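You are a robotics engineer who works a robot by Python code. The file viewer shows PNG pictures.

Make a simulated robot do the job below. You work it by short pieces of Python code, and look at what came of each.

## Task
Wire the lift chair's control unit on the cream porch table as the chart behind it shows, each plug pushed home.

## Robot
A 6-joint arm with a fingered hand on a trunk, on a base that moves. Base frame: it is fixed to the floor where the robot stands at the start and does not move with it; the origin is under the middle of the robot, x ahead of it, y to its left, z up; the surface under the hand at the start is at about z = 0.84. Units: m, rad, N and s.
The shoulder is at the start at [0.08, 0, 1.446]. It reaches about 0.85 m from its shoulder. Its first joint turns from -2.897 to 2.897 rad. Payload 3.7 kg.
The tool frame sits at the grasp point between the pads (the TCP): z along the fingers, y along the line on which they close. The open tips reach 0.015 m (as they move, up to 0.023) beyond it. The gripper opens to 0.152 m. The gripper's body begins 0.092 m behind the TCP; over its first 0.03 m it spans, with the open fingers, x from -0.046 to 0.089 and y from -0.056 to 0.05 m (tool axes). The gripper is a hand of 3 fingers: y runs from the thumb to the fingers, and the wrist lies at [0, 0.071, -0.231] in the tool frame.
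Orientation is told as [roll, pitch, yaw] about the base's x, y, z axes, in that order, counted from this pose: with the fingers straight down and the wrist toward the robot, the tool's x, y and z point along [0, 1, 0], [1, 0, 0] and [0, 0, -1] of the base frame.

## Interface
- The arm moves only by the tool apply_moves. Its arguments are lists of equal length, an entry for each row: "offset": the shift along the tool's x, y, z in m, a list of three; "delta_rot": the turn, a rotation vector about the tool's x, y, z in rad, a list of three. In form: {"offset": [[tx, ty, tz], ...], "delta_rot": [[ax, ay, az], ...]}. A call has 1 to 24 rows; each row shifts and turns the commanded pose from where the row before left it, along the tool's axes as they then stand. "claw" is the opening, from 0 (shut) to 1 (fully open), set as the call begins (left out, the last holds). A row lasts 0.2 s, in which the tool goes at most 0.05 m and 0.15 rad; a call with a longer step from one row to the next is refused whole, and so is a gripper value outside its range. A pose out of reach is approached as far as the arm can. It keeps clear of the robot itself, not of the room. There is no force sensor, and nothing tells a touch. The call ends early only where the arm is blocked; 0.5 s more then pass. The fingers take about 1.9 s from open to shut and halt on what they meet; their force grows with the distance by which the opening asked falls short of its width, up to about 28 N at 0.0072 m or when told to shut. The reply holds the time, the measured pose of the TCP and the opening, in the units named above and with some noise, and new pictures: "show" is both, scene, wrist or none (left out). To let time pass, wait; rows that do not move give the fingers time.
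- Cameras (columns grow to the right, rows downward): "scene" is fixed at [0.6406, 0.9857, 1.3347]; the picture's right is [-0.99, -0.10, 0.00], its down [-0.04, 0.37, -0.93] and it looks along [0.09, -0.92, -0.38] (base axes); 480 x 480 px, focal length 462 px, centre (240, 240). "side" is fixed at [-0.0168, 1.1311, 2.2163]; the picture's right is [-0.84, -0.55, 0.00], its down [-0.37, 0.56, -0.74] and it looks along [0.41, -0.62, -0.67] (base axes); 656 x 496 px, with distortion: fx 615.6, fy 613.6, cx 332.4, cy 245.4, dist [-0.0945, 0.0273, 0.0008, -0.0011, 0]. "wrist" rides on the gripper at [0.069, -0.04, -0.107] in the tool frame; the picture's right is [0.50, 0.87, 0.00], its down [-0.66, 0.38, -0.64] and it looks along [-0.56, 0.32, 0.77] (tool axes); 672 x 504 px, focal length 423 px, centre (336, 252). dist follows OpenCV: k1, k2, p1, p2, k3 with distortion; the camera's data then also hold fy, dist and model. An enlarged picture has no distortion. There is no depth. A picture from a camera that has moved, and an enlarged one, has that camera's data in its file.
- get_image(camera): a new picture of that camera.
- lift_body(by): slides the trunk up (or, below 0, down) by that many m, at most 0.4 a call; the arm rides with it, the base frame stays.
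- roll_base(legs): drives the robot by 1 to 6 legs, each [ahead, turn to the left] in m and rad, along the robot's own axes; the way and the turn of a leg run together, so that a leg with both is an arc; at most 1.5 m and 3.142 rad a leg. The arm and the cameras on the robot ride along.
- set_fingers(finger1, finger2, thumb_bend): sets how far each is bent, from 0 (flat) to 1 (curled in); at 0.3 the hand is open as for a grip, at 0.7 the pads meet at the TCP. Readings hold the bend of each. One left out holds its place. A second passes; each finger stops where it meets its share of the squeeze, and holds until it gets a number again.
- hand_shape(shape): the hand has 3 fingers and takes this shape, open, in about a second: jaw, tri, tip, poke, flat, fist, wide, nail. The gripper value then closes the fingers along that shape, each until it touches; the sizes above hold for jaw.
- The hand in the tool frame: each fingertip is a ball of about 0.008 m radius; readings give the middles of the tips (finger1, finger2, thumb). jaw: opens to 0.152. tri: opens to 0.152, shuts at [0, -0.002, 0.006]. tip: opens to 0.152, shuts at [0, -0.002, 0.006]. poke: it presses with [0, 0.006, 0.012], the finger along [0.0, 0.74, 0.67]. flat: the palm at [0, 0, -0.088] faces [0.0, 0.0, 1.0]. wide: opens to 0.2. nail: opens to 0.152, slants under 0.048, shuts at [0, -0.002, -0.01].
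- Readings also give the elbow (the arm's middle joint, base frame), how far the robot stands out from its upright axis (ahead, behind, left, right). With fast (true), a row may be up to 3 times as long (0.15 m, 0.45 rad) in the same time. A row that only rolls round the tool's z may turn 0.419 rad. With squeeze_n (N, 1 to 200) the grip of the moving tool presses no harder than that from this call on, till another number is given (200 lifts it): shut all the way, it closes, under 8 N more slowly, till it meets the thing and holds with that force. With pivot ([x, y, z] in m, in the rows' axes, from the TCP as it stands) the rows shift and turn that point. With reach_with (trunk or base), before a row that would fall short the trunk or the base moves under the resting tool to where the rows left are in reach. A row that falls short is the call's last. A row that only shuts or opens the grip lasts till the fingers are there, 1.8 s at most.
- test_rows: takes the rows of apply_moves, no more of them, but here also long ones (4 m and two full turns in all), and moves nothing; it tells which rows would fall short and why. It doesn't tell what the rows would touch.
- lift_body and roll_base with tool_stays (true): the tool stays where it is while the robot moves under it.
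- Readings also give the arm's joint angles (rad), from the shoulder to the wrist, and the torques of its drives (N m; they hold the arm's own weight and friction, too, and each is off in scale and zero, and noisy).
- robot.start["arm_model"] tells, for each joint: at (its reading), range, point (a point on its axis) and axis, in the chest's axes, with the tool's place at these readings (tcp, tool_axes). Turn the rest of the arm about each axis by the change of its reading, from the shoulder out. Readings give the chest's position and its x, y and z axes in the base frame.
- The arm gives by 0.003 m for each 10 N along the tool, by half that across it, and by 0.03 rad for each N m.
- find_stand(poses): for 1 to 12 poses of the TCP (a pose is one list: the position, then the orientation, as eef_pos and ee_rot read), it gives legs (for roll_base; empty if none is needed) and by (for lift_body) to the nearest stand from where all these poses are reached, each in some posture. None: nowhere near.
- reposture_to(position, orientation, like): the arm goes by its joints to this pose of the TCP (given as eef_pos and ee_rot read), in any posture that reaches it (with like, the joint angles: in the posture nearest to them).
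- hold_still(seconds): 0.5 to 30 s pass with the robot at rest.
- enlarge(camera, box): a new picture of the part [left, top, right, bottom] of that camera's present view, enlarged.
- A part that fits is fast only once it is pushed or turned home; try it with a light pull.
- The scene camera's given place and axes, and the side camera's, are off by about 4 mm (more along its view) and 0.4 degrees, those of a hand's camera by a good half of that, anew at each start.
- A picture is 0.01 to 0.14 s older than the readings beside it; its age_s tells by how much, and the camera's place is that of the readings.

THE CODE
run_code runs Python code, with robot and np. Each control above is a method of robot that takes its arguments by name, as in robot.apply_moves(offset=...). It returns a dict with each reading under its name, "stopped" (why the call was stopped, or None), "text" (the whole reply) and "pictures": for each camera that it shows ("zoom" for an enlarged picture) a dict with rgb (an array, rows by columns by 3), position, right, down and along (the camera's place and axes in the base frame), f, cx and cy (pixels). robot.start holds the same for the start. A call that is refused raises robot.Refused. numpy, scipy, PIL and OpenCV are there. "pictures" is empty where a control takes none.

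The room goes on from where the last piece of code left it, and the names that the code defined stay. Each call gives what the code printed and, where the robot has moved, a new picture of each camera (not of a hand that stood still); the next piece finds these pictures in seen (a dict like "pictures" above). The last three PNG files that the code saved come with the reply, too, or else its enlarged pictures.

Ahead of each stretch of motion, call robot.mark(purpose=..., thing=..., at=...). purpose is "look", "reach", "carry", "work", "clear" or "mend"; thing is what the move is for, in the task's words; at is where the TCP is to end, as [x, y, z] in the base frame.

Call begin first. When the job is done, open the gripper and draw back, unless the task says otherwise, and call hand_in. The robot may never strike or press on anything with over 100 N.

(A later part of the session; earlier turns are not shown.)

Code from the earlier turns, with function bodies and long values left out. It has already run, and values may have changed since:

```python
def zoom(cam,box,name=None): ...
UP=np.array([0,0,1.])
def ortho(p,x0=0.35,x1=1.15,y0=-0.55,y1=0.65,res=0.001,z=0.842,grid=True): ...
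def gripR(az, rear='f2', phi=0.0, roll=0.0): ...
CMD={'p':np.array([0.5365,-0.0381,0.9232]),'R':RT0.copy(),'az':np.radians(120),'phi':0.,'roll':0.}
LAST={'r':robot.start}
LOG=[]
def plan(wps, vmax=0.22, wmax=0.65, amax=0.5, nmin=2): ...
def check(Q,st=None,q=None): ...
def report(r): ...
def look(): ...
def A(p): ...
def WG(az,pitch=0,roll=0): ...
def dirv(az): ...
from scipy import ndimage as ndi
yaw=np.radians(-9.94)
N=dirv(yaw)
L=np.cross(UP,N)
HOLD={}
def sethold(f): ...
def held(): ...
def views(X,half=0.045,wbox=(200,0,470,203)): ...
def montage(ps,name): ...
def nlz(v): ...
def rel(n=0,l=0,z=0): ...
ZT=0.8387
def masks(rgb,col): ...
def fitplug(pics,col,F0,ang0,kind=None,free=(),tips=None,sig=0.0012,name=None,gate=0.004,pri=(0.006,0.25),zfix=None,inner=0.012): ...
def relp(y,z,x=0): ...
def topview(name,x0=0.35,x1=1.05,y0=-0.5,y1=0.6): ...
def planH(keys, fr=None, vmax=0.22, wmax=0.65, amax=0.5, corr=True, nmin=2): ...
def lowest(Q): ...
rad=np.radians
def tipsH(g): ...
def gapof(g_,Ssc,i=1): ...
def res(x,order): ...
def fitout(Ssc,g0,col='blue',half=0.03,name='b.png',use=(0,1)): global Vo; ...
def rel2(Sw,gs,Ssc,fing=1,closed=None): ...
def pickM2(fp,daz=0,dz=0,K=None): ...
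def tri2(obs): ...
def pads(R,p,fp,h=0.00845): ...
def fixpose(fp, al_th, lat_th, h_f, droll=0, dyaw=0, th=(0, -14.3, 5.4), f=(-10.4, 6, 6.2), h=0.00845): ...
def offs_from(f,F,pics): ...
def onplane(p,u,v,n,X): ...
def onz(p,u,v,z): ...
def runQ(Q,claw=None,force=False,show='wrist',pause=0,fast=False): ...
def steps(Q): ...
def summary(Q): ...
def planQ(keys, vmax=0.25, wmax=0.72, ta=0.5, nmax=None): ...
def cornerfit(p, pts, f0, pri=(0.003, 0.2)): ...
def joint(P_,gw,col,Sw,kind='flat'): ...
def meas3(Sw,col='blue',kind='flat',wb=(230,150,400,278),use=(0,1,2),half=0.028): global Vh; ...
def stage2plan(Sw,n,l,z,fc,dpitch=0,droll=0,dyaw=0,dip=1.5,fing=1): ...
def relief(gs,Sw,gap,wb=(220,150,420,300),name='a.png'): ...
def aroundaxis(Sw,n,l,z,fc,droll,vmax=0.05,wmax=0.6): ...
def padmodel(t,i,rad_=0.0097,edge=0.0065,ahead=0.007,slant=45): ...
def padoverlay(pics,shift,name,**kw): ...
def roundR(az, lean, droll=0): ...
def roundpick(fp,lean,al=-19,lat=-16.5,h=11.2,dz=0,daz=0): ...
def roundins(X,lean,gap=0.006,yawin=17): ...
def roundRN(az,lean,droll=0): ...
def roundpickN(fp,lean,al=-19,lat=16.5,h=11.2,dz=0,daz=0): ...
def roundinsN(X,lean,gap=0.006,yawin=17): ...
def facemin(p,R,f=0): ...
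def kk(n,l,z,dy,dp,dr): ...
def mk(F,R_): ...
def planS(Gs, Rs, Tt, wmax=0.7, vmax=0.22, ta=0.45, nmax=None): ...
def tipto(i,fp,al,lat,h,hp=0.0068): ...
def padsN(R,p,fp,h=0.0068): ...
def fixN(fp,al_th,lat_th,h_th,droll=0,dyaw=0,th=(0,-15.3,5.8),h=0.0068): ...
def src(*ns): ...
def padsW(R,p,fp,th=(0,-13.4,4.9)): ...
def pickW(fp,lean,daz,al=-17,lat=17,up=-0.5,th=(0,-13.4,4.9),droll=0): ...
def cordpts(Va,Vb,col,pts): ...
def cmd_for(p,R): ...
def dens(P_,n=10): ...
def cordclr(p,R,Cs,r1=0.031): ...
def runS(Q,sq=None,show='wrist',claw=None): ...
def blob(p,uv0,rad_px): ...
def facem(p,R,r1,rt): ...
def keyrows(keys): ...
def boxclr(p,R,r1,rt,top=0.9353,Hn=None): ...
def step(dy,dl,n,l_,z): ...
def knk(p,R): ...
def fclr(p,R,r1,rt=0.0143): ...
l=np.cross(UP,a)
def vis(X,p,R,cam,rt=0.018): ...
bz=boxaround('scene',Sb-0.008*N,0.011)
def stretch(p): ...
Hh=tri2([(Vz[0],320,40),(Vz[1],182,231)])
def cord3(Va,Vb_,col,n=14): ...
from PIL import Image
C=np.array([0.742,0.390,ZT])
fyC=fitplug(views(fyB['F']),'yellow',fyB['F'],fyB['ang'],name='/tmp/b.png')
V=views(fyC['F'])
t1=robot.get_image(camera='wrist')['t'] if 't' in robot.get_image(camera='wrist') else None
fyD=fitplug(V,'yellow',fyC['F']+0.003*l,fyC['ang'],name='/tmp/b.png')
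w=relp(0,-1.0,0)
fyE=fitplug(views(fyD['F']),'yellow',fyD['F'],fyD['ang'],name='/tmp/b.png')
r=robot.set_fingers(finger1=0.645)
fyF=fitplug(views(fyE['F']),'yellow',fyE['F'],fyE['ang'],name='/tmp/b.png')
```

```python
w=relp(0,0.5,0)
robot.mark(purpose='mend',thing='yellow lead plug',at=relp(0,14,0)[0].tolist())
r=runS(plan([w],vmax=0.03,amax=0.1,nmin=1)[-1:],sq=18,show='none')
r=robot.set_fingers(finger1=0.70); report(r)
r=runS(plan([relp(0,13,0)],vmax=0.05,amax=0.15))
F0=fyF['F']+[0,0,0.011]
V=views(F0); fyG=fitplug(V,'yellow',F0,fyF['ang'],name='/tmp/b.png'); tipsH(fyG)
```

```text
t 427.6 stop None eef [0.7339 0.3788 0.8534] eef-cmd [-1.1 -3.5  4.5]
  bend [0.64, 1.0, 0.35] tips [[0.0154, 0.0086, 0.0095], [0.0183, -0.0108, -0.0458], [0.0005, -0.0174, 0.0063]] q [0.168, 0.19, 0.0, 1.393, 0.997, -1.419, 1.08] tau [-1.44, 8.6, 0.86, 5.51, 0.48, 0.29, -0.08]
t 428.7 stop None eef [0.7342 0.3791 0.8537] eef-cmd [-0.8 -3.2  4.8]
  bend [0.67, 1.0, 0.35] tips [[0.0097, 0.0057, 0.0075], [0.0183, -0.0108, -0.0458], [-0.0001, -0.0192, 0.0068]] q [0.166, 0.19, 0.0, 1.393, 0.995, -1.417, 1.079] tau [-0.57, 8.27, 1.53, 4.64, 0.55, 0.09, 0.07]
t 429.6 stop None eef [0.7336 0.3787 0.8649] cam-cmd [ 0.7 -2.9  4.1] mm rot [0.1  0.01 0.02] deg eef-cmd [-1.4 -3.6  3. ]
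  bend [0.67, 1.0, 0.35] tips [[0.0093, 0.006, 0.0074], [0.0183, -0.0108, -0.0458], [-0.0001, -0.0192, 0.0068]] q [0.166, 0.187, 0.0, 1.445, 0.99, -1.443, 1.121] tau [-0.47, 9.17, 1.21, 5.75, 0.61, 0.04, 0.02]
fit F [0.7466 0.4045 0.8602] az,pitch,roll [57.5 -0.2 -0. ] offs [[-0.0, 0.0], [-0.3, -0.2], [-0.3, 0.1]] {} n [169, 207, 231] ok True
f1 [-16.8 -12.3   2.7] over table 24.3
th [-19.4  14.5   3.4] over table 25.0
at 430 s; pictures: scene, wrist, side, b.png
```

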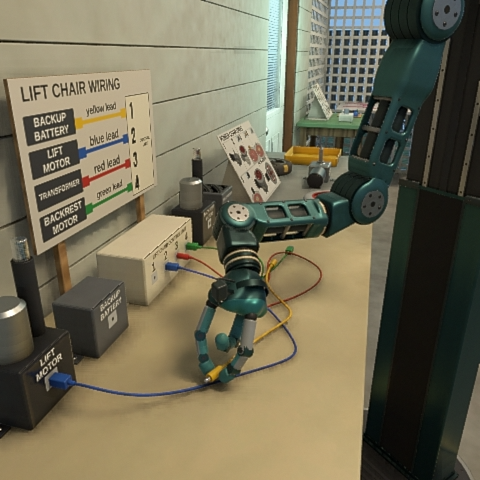

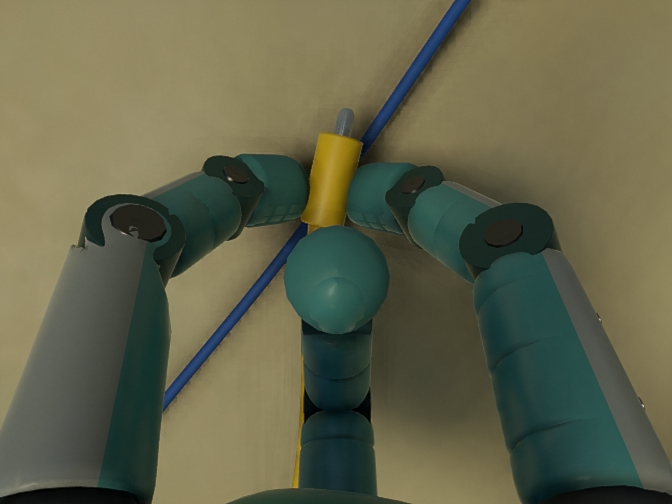

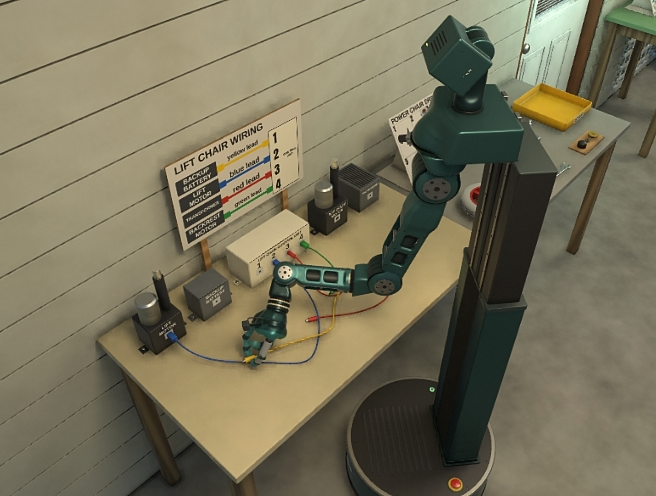

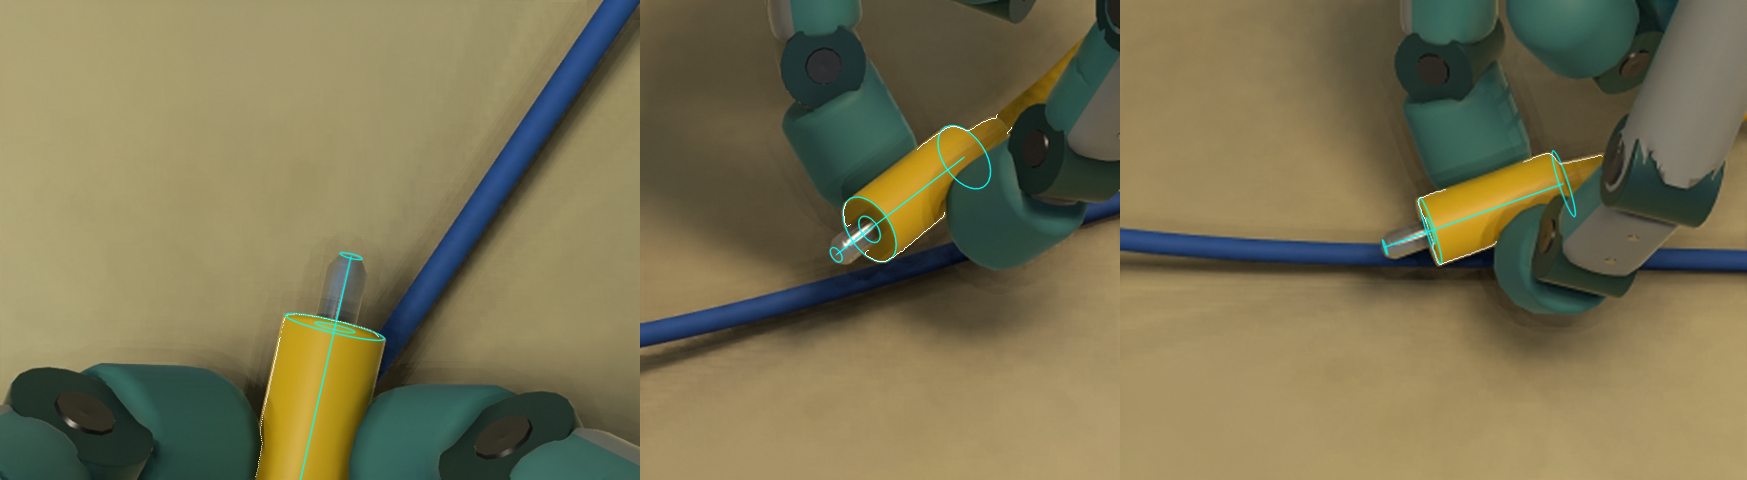

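```python
sethold(fyG)
for da in (0,-2,2):
  for pi in (0,2):
    for dep in (-6,4.5):
        Q=keyrows([(Hh+dep/1000*N,yaw+rad(da),rad(pi))]); k=Q[0]; R=gripR(k[3],'f2',k[4],k[5]); d=LAST['p']-CMD['p']
        print(da,pi,dep,fclr(k[:3]+d,R,0.011,0.0192),np.degrees(k[3:]).round(1),check(Q))
Tg=Hh-0.007*N
Q=planH([(np.array([0.80,0.385,0.872]),rad(42),0,0),(Tg-0.035*N+0.008*L-0.002*UP,yaw+rad(12),rad(1),0),(Tg,yaw,rad(1),0)],vmax=0.16,wmax=0.6,amax=0.35); summary(Q)
```

```text
0 0 -6 [20.7, 24.5] [363.1  30.8  -4.7] {'n': 1, 'margin': 0.737, 'err': 0.0, 'jump': 1.14, 'q': array([ 0.14,  0.28,  1.41,  0.23, -0.7 ,  2.27])}
0 0 4.5 [10.2, 14.0] [363.1  30.8  -4.7] {'n': 1, 'margin': 0.767, 'err': 0.0, 'jump': 1.11, 'q': array([ 0.15,  0.3 ,  1.37,  0.25, -0.69,  2.23])}
0 2 -6 [21.3, 24.6] [362.9  32.8  -5.1] {'n': 1, 'margin': 0.738, 'err': 0.0, 'jump': 1.14, 'q': array([ 0.13,  0.26,  1.41,  0.2 , -0.66,  2.26])}
0 2 4.5 [10.8, 14.1] [362.9  32.8  -5.1] {'n': 1, 'margin': 0.77, 'err': 0.0, 'jump': 1.11, 'q': array([ 0.14,  0.29,  1.37,  0.23, -0.65,  2.23])}
-2 0 -6 [21.6, 23.9] [361.1  30.8  -4.7] {'n': 1, 'margin': 0.66, 'err': 0.0, 'jump': 1.22, 'q': array([ 0.12,  0.28,  1.4 ,  0.16, -0.69,  2.34])}
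-2 0 4.5 [11.1, 13.4] [361.1  30.8  -4.7] {'n': 1, 'margin': 0.69, 'err': 0.0, 'jump': 1.19, 'q': array([ 0.14,  0.31,  1.36,  0.19, -0.68,  2.31])}
-2 2 -6 [21.8, 24.0] [360.9  32.8  -5.1] {'n': 1, 'margin': 0.655, 'err': 0.0, 'jump': 1.23, 'q': array([ 0.11,  0.27,  1.4 ,  0.13, -0.65,  2.35])}
-2 2 4.5 [11.3, 13.5] [360.9  32.8  -5.1] {'n': 1, 'margin': 0.688, 'err': 0.0, 'jump': 1.19, 'q': array([ 0.13,  0.29,  1.36,  0.16, -0.64,  2.31])}
2 0 -6 [19.8, 25.0] [365.1  30.8  -4.7] {'n': 1, 'margin': 0.812, 'err': 0.0, 'jump': 1.07, 'q': array([ 0.15,  0.27,  1.42,  0.29, -0.72,  2.19])}
2 0 4.5 [9.3, 14.5] [365.1  30.8  -4.7] {'n': 1, 'margin': 0.842, 'err': 0.0, 'jump': 1.04, 'q': array([ 0.17,  0.3 ,  1.38,  0.31, -0.71,  2.16])}
2 2 -6 [20.6, 25.2] [364.9  32.8  -5.1] {'n': 1, 'margin': 0.819, 'err': 0.0, 'jump': 1.06, 'q': array([ 0.14,  0.26,  1.42,  0.27, -0.67,  2.18])}
2 2 4.5 [10.1, 14.7] [364.9  32.8  -5.1] {'n': 1, 'margin': 0.851, 'err': 0.0, 'jump': 1.03, 'q': array([ 0.16,  0.28,  1.38,  0.3 , -0.67,  2.15])}
13 {'n': 13, 'margin': 0.584, 'err': 0.0, 'jump': 0.16, 'q': array([ 0.13,  0.27,  1.41,  0.21, -0.68,  2.27])} max step (np.float64(0.0182), np.float64(0.112))
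low [56. 60. 64. 68. 70. 73. 75. 77. 79. 81. 82. 82. 82.]
face [177. 169. 157. 147. 137. 121. 105.  89.  73.  56.  38.  26.  22.]
j2 min 0.14 j6 min -1.42
every row is in reach
fingertips at the
at 430 s; pictures: scene, wrist, side
```

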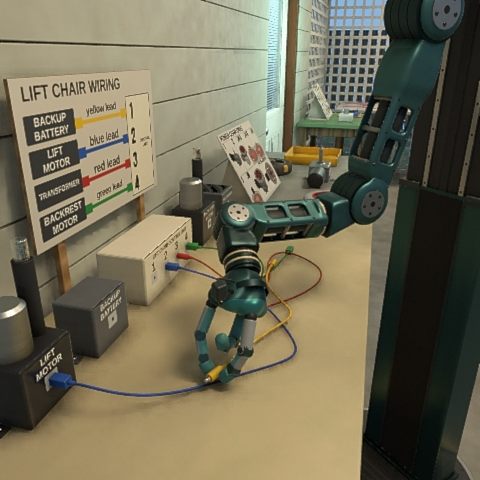

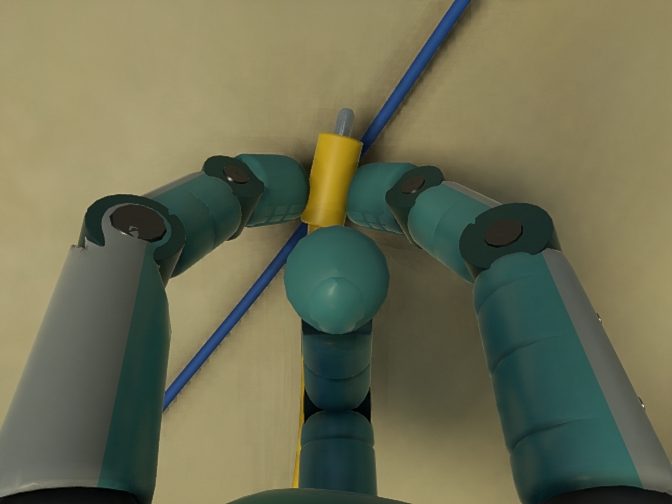

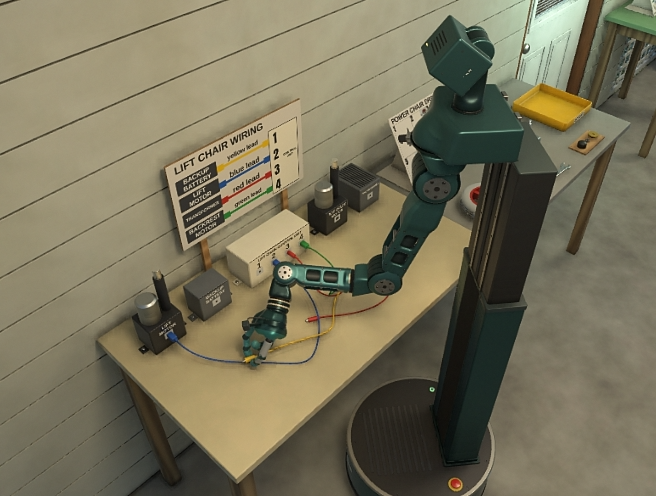

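```python
robot.mark(purpose='carry',thing='yellow lead plug',at=Q[-1,:3].tolist())
r=runS(Q); REF=LOG[-1]
F,ang=held()
Vw=zoom('wrist',(280,60,413,160)); Vs=zoom('scene',bz); V=views(F)
montage([Vw,Vs],'/tmp/a.png')
fyH=fitplug(V,'yellow',F,ang,name='/tmp/b.png'); tipsH(fyH); print(bz, Vw['rgb'].shape,Vs['rgb'].shape); print('tip-Hh',nlz(fyH['tip']-Hh))
```

```text
t 432.5 stop None eef [0.8915 0.3019 0.8918] cam-cmd [ 2.7 -3.4  3. ] mm rot [ 0.25  0.12 -0.05] deg eef-cmd [ 0.2 -3.2  1.9]
  bend [0.67, 1.0, 0.35] tips [[0.0108, 0.0067, 0.0073], [0.0183, -0.0108, -0.0458], [0.0, -0.0178, 0.0074]] q [0.131, 0.257, 0.0, 1.435, 0.218, -0.691, 2.269] tau [-0.99, 10.93, 1.39, 6.41, -0.13, 0.97, 0.08]
fit F [0.9218 0.302  0.8888] az,pitch,roll [-6.4  2.7  0.1] offs [[0.0, 0.0], [-0.9, 0.3], [0.1, 0.8]] {} n [154, 155, 186] ok True
f1 [-16.8 -13.2   2.7] over table 52.0
th [-18.7  13.5   2. ] over table 51.3
[110, 313, 123, 326] (504, 672, 3) (480, 480, 3)
tip-Hh [-4.7859  1.2797  0.2617]
at 433 s; pictures: scene, wrist, side, a.png, b.png
```

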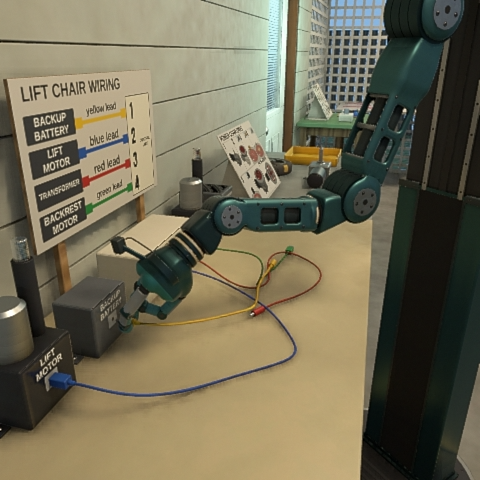

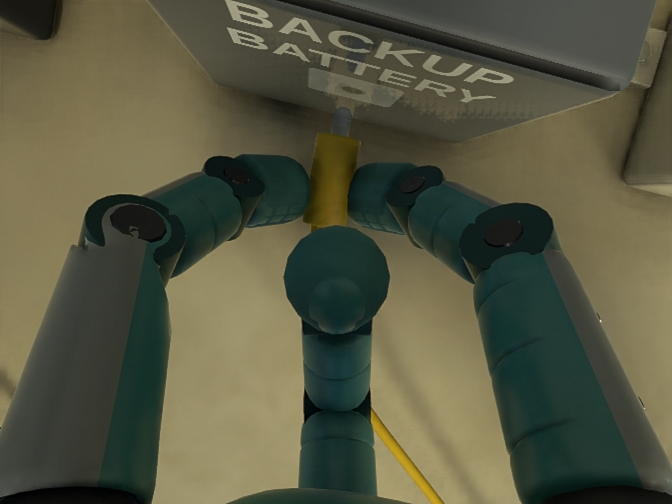

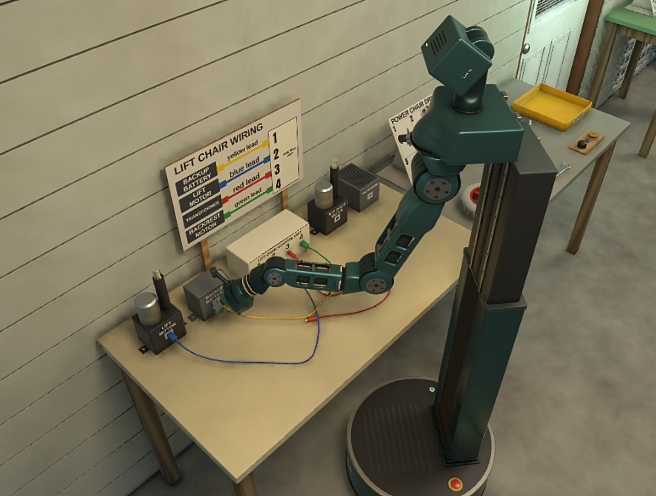

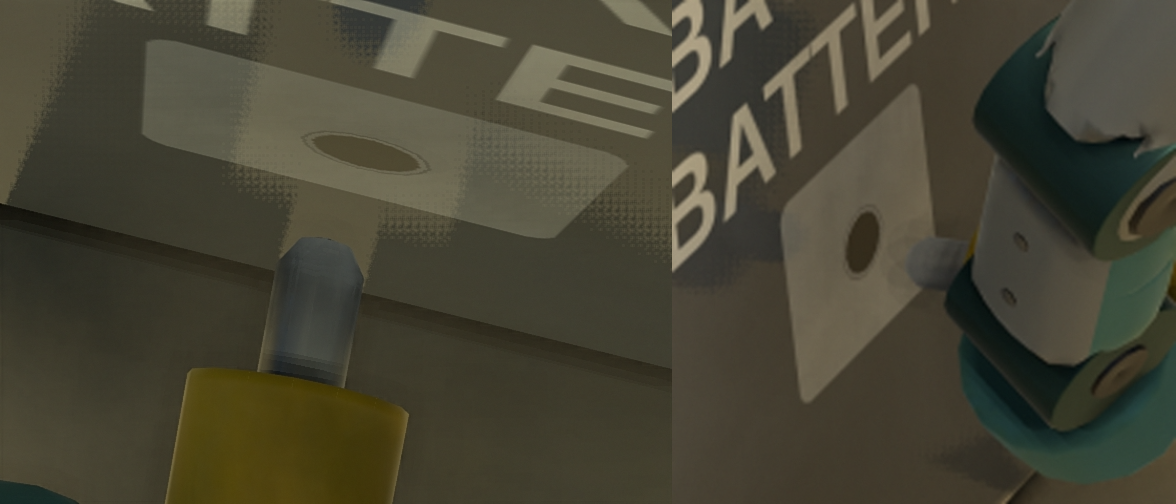

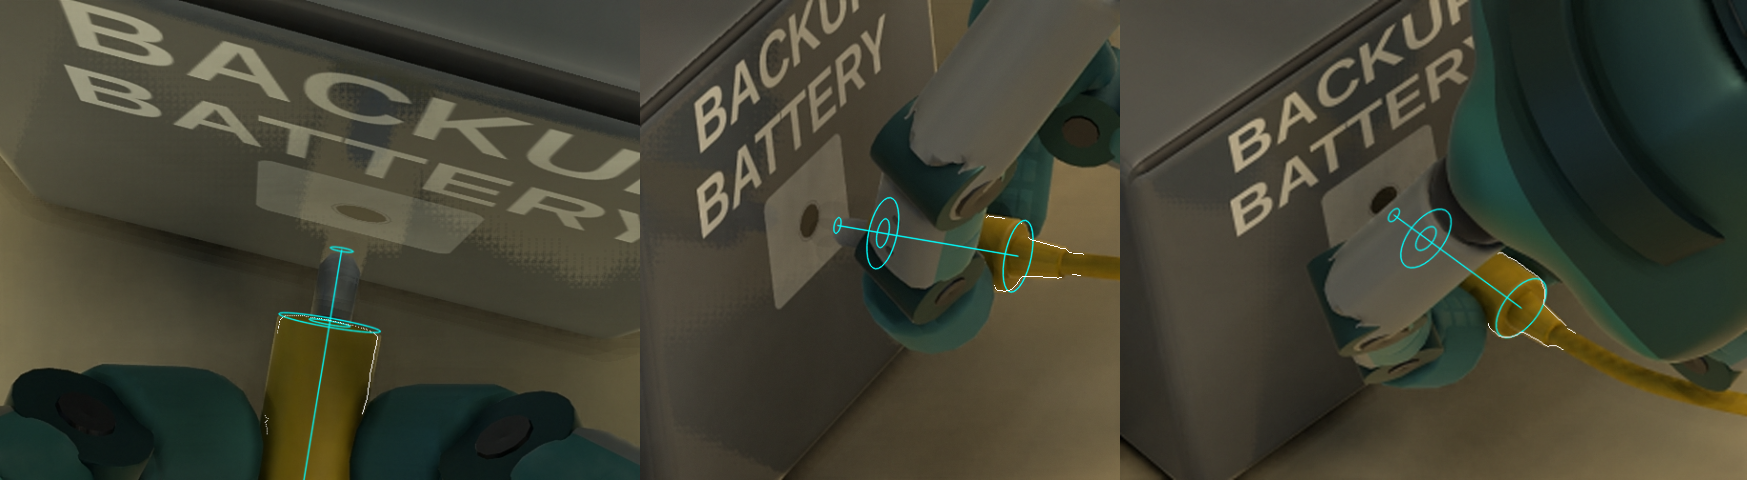

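```python
robot.mark(purpose='work',thing='yellow lead plug',at=(CMD['p']+0.012*N).tolist())
r=runS(plan([rel(0,-1.0,0)],nmin=1)[-1:],sq=200,show='none')
r=robot.set_fingers(finger1=0.71); report(r); look(); REF=LOG[-1]
Vw=zoom('wrist',(280,60,413,160)); Vs=zoom('scene',bz); V=views(F)
montage([Vw,Vs],'/tmp/a.png')
fyI=fitplug(V,'yellow',fyH['F'],fyH['ang'],name='/tmp/b.png'); tipsH(fyI); print('tip-Hh',nlz(fyI['tip']-Hh))
```

```text
t 433.0 stop None eef [0.8913 0.3005 0.893 ] eef-cmd [ 0.1 -3.6  3.1]
  bend [0.67, 1.0, 0.35] tips [[0.0108, 0.0067, 0.0073], [0.0183, -0.0108, -0.0458], [0.0, -0.0178, 0.0074]] q [0.133, 0.255, 0.0, 1.438, 0.222, -0.691, 2.262] tau [-0.01, 9.99, 1.25, 6.49, 0.01, 0.8, -0.09]
t 434.0 stop None eef [0.8912 0.3004 0.893 ] eef-cmd [ 0.  -3.7  3.1]
  bend [0.74, 1.0, 0.35] tips [[-0.0001, 0.0002, 0.0013], [0.0183, -0.0108, -0.0458], [0.0004, -0.0243, 0.0084]] q [0.134, 0.255, 0.0, 1.438, 0.222, -0.693, 2.262] tau [-0.45, 11.21, 0.65, 6.15, -0.05, 0.89, -0.05]
cam-cmd [ 1.9 -2.6  2.6] rot [0.2  0.02 0.02]
fit F [0.9147 0.2999 0.8922] az,pitch,roll [-36.1   8.3   0.1] offs [[-0.0, -0.0], [1.3, -0.1], [0.9, 1.0]] {} n [134, 126, 118] ok True
f1 [-17.8 -11.3   1.6] over table 52.5
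th [-19.9  14.1   0.8] over table 51.5
tip-Hh [-12.4549  -6.7842   4.6166]
at 434 s; pictures: scene, wrist, side, a.png, b.png
```

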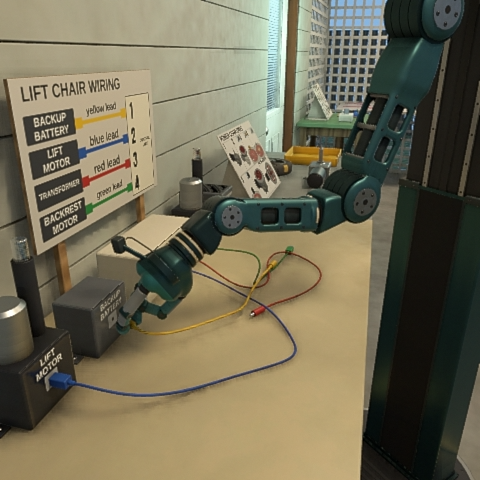

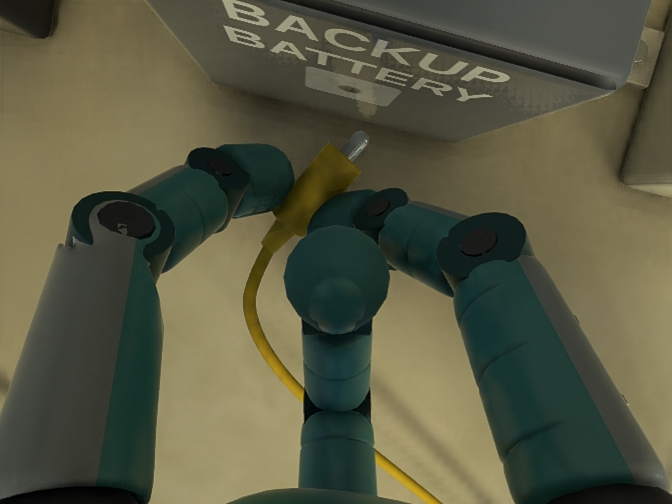

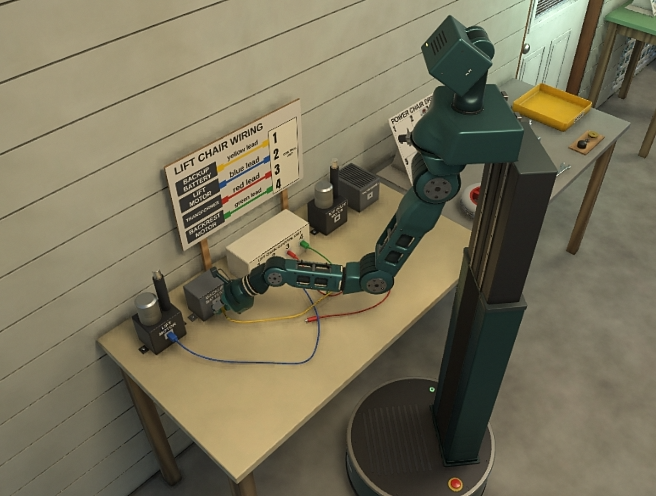

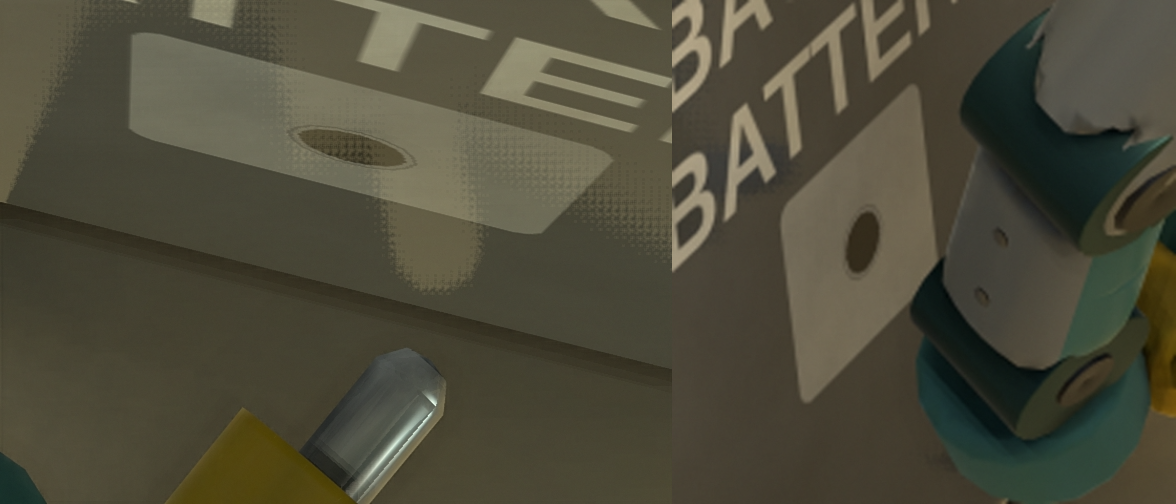

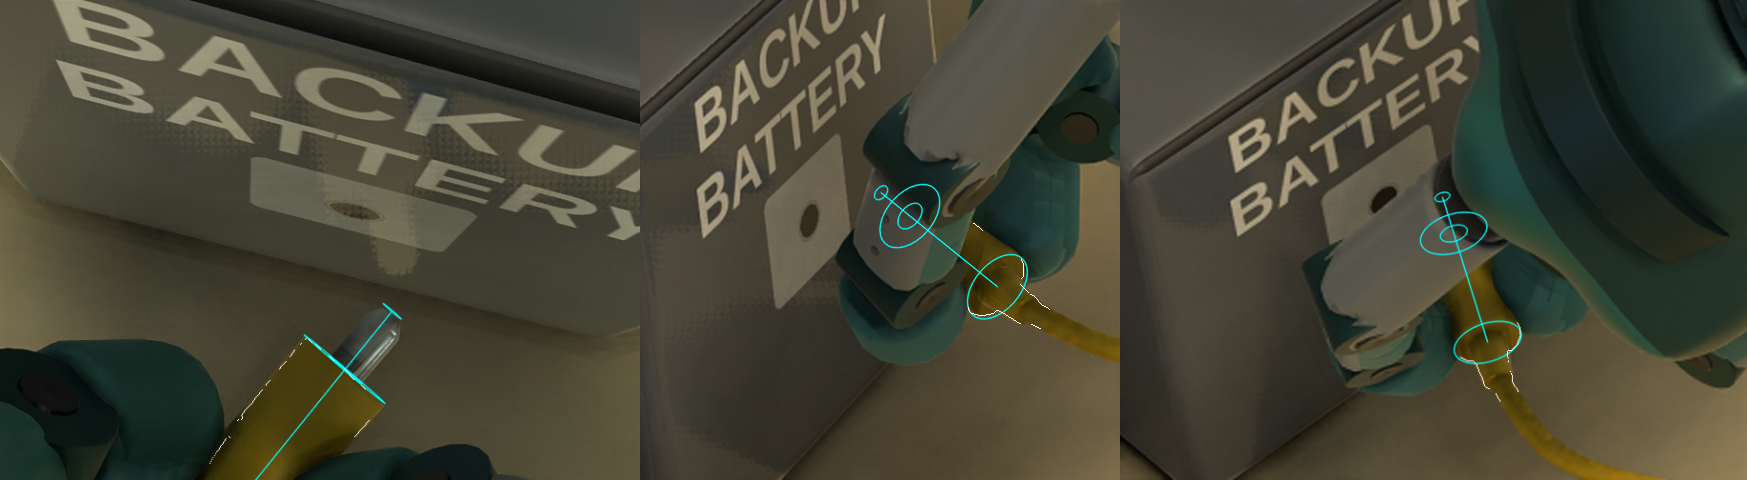

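```python
sethold(fyI)
pwv=zoom('scene',(150,300,330,420)); m,_=masks(pwv['rgb'],'blue'); pts=[]
for u_ in range(20,m.shape[1]-60,30):
    v_=np.nonzero(m[:,u_])[0]; v_=v_[v_>m.shape[0]*0.45]
    if len(v_): pts.append(onz(pwv,u_+.5,np.median(v_)+.5,ZT+0.0022))
print(np.round(pts,4))
for azr in (60,65,70):
  for ro in (-10,0,10):
    tip=C+dirv(rad(azr))*(0.0175+0.0094)+UP*0.012
    R=WG(rad(azr),rad(2),rad(ro))@HOLD['W'].T; Tt=HOLD['F']+HOLD['W'][:,0]*HOLD['pin']; p=tip-R@Tt
    Q=planH([(fyI['tip']-0.04*N+0.02*L-0.005*UP,rad(-20),rad(6),0),(np.array([0.82,0.375,0.868]),rad(25),rad(3),rad(ro/2)),(tip,rad(azr),rad(2),rad(ro))],vmax=0.16,wmax=0.65,amax=0.35)
    print(azr,ro,check(Q),np.degrees(Q[-1,3:]).round(0),'tips',[round(((p+R@np.array(t))[2]-ZT)*1000,1) for t in LAST['r']['fingertips']],'low',lowest(Q[-1:]).round(3))
```

```text
[[0.8229 0.4278 0.8409]
 [0.8065 0.4231 0.8409]
 [0.7902 0.417  0.8409]
 [0.774  0.4096 0.8409]
 [0.7577 0.4008 0.8409]
 [0.7413 0.3914 0.8409]
 [0.7246 0.3809 0.8409]
 [0.7075 0.3706 0.8409]
 [0.69   0.3605 0.8409]
 [0.6722 0.3498 0.8409]
 [0.654  0.3389 0.8409]
 [0.6354 0.3266 0.8409]
 [0.6163 0.306  0.8409]]
60 -10 {'n': 16, 'margin': 0.25, 'err': 0.0, 'jump': 0.16, 'q': array([ 0.14,  0.49,  1.02,  0.79, -1.76,  0.78])} [460.  20.  -8.] tips [np.float64(14.6), np.float64(65.6), np.float64(9.3)] low [0.042]
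60 0 {'n': 16, 'margin': 0.244, 'err': 0.0, 'jump': 0.16, 'q': array([ 0.2 ,  0.61,  0.72,  0.9 , -1.76,  0.64])} [459.  27.  -1.] tips [np.float64(12.7), np.float64(64.3), np.float64(11.8)] low [0.046]
60 10 {'n': 16, 'margin': 0.0, 'err': 0.0176, 'jump': 0.46, 'q': array([ 0.26,  0.89,  0.03,  0.94, -1.67,  0.32])} [460.  33.   7.] tips [np.float64(10.7), np.float64(61.5), np.float64(14.2)] low [0.05]
65 -10 {'n': 16, 'margin': 0.214, 'err': 0.0, 'jump': 0.17, 'q': array([ 0.14,  0.54,  0.94,  0.76, -1.79,  0.69])} [465.  20.  -8.] tips [np.float64(14.6), np.float64(65.6), np.float64(9.3)] low [0.042]
65 0 {'n': 16, 'margin': 0.24, 'err': 0.0, 'jump': 0.17, 'q': array([ 0.2 ,  0.71,  0.53,  0.85, -1.76,  0.52])} [464.  27.  -1.] tips [np.float64(12.7), np.float64(64.3), np.float64(11.8)] low [0.046]
65 10 {'n': 17, 'margin': 0.14, 'err': 0.0301, 'jump': 0.31, 'q': array([ 0.25,  0.73,  0.43,  0.92, -1.87,  0.47])} [465.  33.   7.] tips [np.float64(10.7), np.float64(61.5), np.float64(14.2)] low [0.05]
70 -10 {'n': 17, 'margin': 0.188, 'err': 0.0, 'jump': 0.17, 'q': array([ 0.14,  0.59,  0.85,  0.73, -1.82,  0.6 ])} [470.  20.  -8.] tips [np.float64(14.6), np.float64(65.6), np.float64(9.3)] low [0.042]
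70 0 {'n': 17, 'margin': 0.122, 'err': 0.0042, 'jump': 0.3, 'q': array([ 0.19,  0.88,  0.16,  0.78, -1.68,  0.32])} [469.  27.  -1.] tips [np.float64(12.7), np.float64(64.3), np.float64(11.8)] low [0.046]
70 10 {'n': 17, 'margin': 0.065, 'err': 0.0443, 'jump': 0.51, 'q': array([ 0.24,  0.89,  0.1 ,  0.82, -1.8 ,  0.28])} [470.  33.   7.] tips [np.float64(10.7), np.float64(61.5), np.float64(14.2)] low [0.05]
at 434 s; pictures: 1581_zoom.png
```

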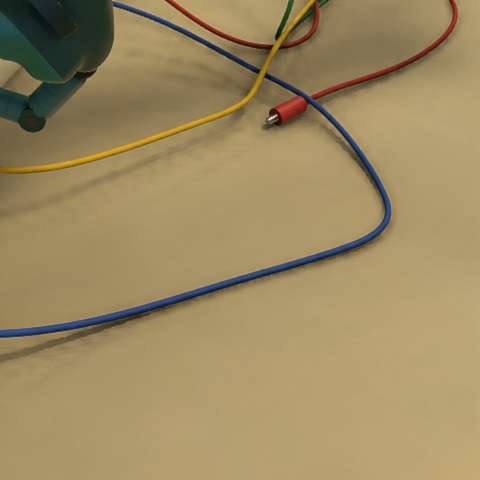

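```python
C=np.array([0.731,0.3850,ZT]); azr=67; ro=-2
tip=C+dirv(rad(azr))*(0.0175+0.0094)+UP*0.0175
Q=planH([(fyI['tip']-0.04*N+0.025*L-0.004*UP,rad(-22),rad(7),0),(np.array([0.82,0.378,0.870]),rad(25),rad(4),rad(ro/2)),(tip,rad(azr),rad(3),rad(ro))],vmax=0.16,wmax=0.68,amax=0.35); summary(Q)
c=check(Q); assert c['err']<0.001 and c['margin']>0.15
robot.mark(purpose='mend',thing='yellow lead plug',at=Q[-1,:3].tolist())
r=runS(Q)
F,ang=held(); print(F,np.degrees(ang))
fyJ=fitplug(views(F,wbox=(180,40,480,265)),'yellow',F,ang,name='/tmp/b.png'); tipsH(fyJ)
def crossing(fp,col='blue',zc=ZT+0.0024,rows=range(10,480,10),rmax=0.07):
    pw=robot.get_image(camera='wrist')['pictures']['wrist']; m,_=masks(pw['rgb'],col); m=ndi.binary_erosion(m,iterations=3); vv,uu=np.nonzero(m); k=slice(None,None,max(1,len(uu)//300))
    W=WG(fp['ang'][0],0,0); P=np.array([W.T@(onz(pw,u+.5,v+.5,zc)-fp['F'])*1000 for u,v in zip(uu[k],vv[k])]); P=P[np.hypot(P[:,0]+17,P[:,1])<rmax*1000]
    c=np.polyfit(P[:,0],P[:,1],2 if (P[:,0].min()<-35 and P[:,0].max()>0) else 1); x=np.linspace(-60,20,801); y=np.polyval(c,x); i=np.abs(y).argmin()
    print('crossing at %.1f, angle %.1f, x range'%(x[i],np.degrees(np.arctan(np.polyval(np.polyder(c),x[i])))),P[:,0].min().round(),P[:,0].max().round()); return c
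crossing(fyJ)
```

```text
16 {'n': 16, 'margin': 0.157, 'err': 0.0, 'jump': 0.17, 'q': array([ 0.19,  0.59,  0.79,  0.84, -1.85,  0.59])} max step (np.float64(0.0195), np.float64(0.132))
low [82. 82. 80. 78. 75. 72. 69. 67. 64. 61. 59. 56. 54. 52. 51. 50.]
face [ 28.  42.  60.  74.  86.  97. 107. 112. 115. 119. 123. 128. 132. 137.
 141. 142.]
j2 min 0.2 j6 min -1.85
every row is in reach
fingertips at the 
t 437.9 stop None eef [0.74   0.3796 0.8594] cam-cmd [ 1.3 -2.1  4.6] mm rot [0.57 0.01 0.1 ] deg eef-cmd [ 0.8 -2.8  3.8]
  bend [0.78, 1.0, 0.35] tips [[-0.0052, -0.0037, -0.0033], [0.0183, -0.0108, -0.0458], [-0.0002, -0.0247, 0.0085]] q [0.192, 0.569, 0.0, 0.84, 0.859, -1.873, 0.611] tau [-0.09, 12.86, 0.69, 4.23, 0.55, -0.24, 0.05]
[0.7373 0.4017 0.858 ] [67.0723  3.35   -1.8593]
fit F [0.74   0.3965 0.8576] az,pitch,roll [50.3  4.5 -1.9] offs [[-0.0, 0.0], [-0.4, 0.0], [-0.7, -0.2]] {} n [131, 221, 223] ok True
f1 [-18.8 -10.8   5.2] over table 22.9
th [-21.6  13.3   1.4] over table 18.2
crossing at -19.4, angle -16.8, x range -43.0 50.0
at 438 s; pictures: scene, wrist, side, b.png
```

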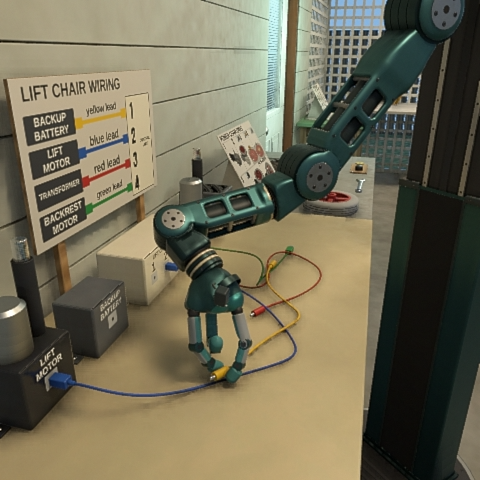

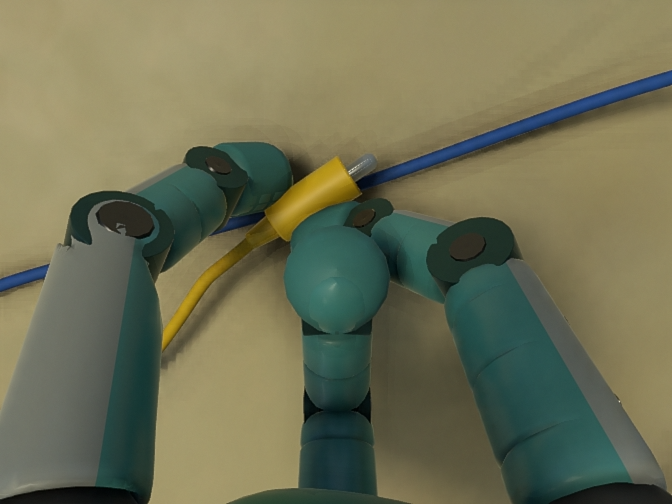

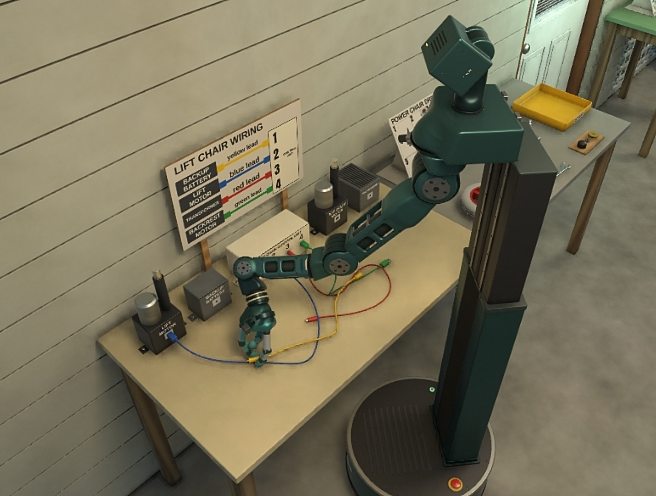

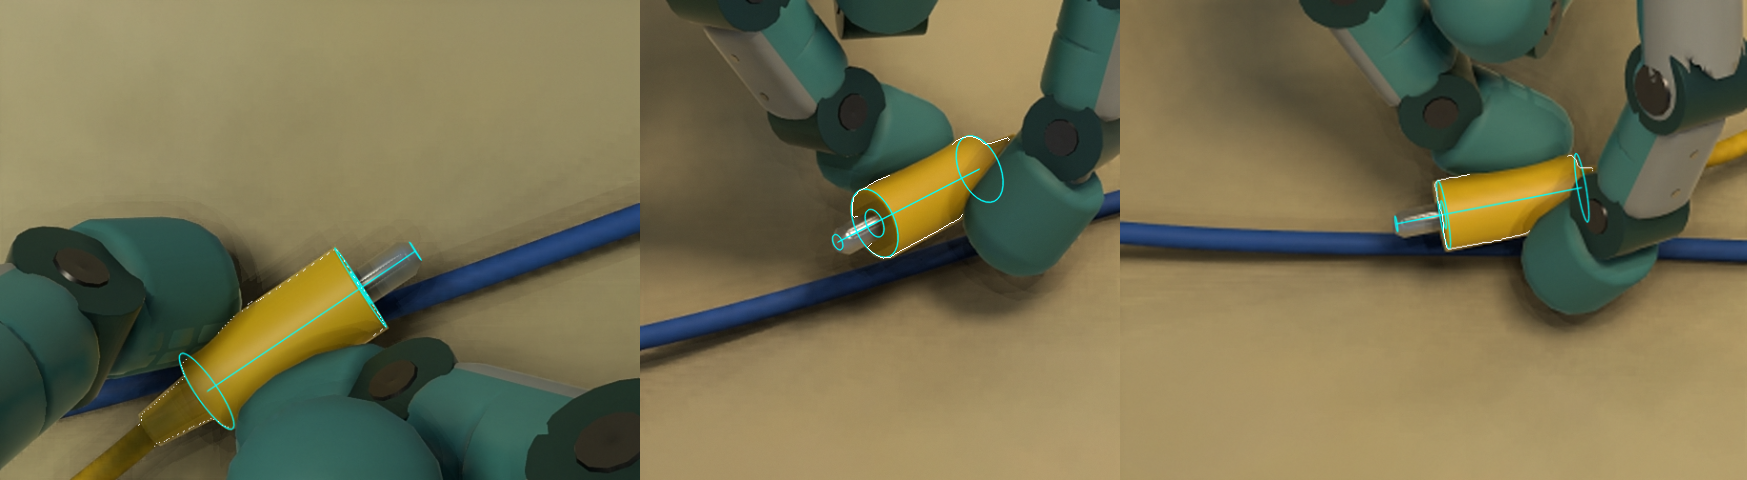

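```python
sethold(fyJ); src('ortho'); topview('/tmp/a.png')
ps=zoom('scene',(170,225,350,405)); Image.fromarray(ortho(A(ps),0.45,0.95,-0.25,0.5)).save('/tmp/b.png')
print(robot.get_image(camera='wrist')['text'][:200])
```

```text
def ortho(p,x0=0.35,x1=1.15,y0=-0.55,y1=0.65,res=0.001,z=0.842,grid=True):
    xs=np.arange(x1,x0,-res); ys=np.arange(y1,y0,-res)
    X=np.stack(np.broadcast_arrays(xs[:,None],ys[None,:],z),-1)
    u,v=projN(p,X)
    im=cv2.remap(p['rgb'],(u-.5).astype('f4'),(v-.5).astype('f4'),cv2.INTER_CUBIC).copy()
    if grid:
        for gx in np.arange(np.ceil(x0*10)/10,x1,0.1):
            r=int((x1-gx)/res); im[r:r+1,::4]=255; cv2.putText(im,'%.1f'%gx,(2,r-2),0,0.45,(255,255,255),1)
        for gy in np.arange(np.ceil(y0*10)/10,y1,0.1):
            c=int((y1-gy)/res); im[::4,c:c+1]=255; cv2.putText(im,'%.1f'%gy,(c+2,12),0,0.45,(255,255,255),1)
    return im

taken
at 438 s; pictures: a.png, b.png
```

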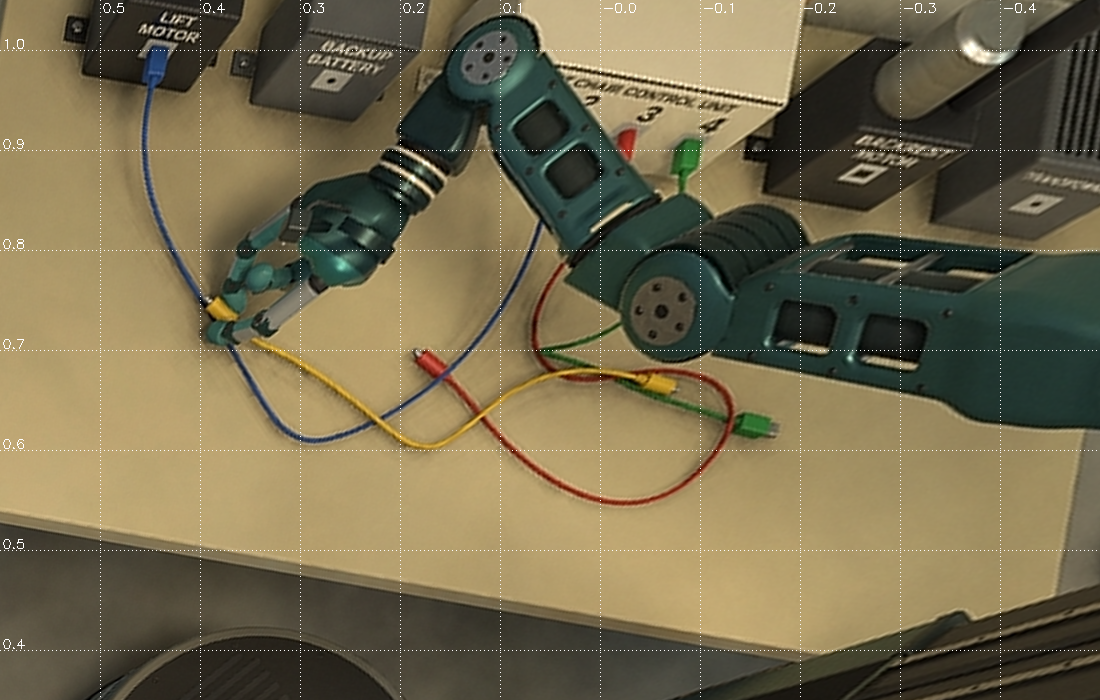

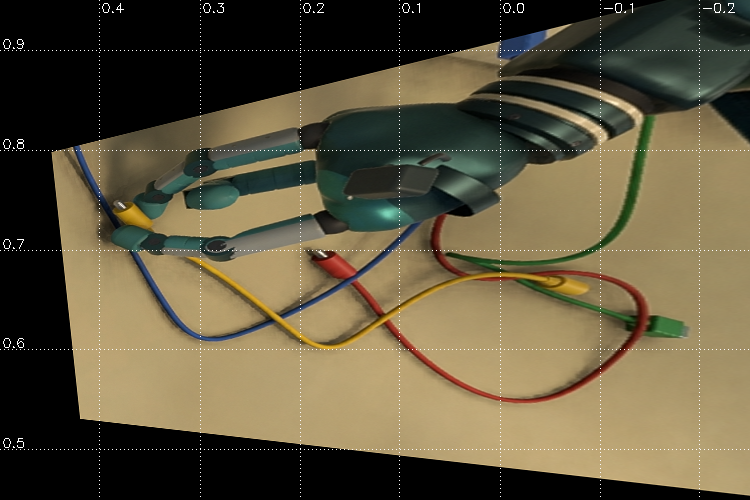

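```python
look(); tp=np.array(LAST['r']['fingertips']); m0=(tp[0]+tp[2])/2; m1=(np.array([0.0061,0.0035,0.0055])+np.array([0,-0.0255,0.0087]))/2
dW=LAST['R']@(m1-m0); nb=dirv(rad(33+90)); print(dW*1000,dW@nb*1000)
hz=(LAST['p']+LAST['R']@tp[2])[2]-ZT
w=(CMD['p']-nb*(dW@nb)+UP*(0.0135-hz),CMD['az'],CMD['phi'],CMD['roll']); print((w[0]-CMD['p'])*1000)
robot.mark(purpose='mend',thing='yellow lead plug',at=w[0].tolist())
r=runS(plan([w],vmax=0.03,amax=0.1),show='none')
r=robot.set_fingers(finger1=0.705); report(r); look()
F,ang=held(); ang0=np.array([rad(68),rad(3),0]); F0=F-0.02*dirv(ang[0])+dW+0.02*dirv(ang0[0])
fyK=fitplug(views(F0,wbox=(180,40,480,265)),'yellow',F0,ang0,name='/tmp/b.png'); tipsH(fyK); crossing(fyK)
```

```text
cam-cmd [ 1.3 -2.1  4.6] rot [0.57 0.01 0.1 ]
[ 4.1155  6.4645 -2.1967] 3.180071404726508
[ 1.732  -2.667  -4.7041]
t 438.9 stop None eef [0.7415 0.3765 0.8555] eef-cmd [ 0.6 -3.3  4.6]
  bend [0.78, 1.0, 0.35] tips [[-0.0052, -0.0037, -0.0033], [0.0183, -0.0108, -0.0458], [-0.0002, -0.0247, 0.0085]] q [0.199, 0.574, 0.0, 0.815, 0.852, -1.864, 0.592] tau [-0.42, 13.34, 1.22, 3.28, 0.53, -0.23, 0.0]
t 440.2 stop None eef [0.7416 0.3766 0.8556] eef-cmd [ 0.7 -3.2  4.7]
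  bend [0.7, 1.0, 0.34] tips [[0.0049, 0.0028, 0.0067], [0.0183, -0.0108, -0.0458], [-0.0002, -0.0247, 0.0085]] q [0.199, 0.572, 0.0, 0.815, 0.852, -1.864, 0.592] tau [-0.51, 12.61, 1.08, 4.36, 0.45, -0.37, 0.16]
cam-cmd [ 0.4 -2.8  5.3] rot [ 0.49  0.11 -0.06]
fit F [0.7362 0.4001 0.8502] az,pitch,roll [68.5  0.5  0. ] offs [[0.0, -0.0], [0.3, -0.9], [-0.0, -0.6]] {} n [150, 240, 248] ok True
f1 [-12.1 -14.    1.7] over table 13.0
th [-21.   12.6   3. ] over table 14.2
crossing at -19.9, angle -31.7, x range 9.0 42.0
at 442 s; pictures: scene, wrist, side, b.png
```

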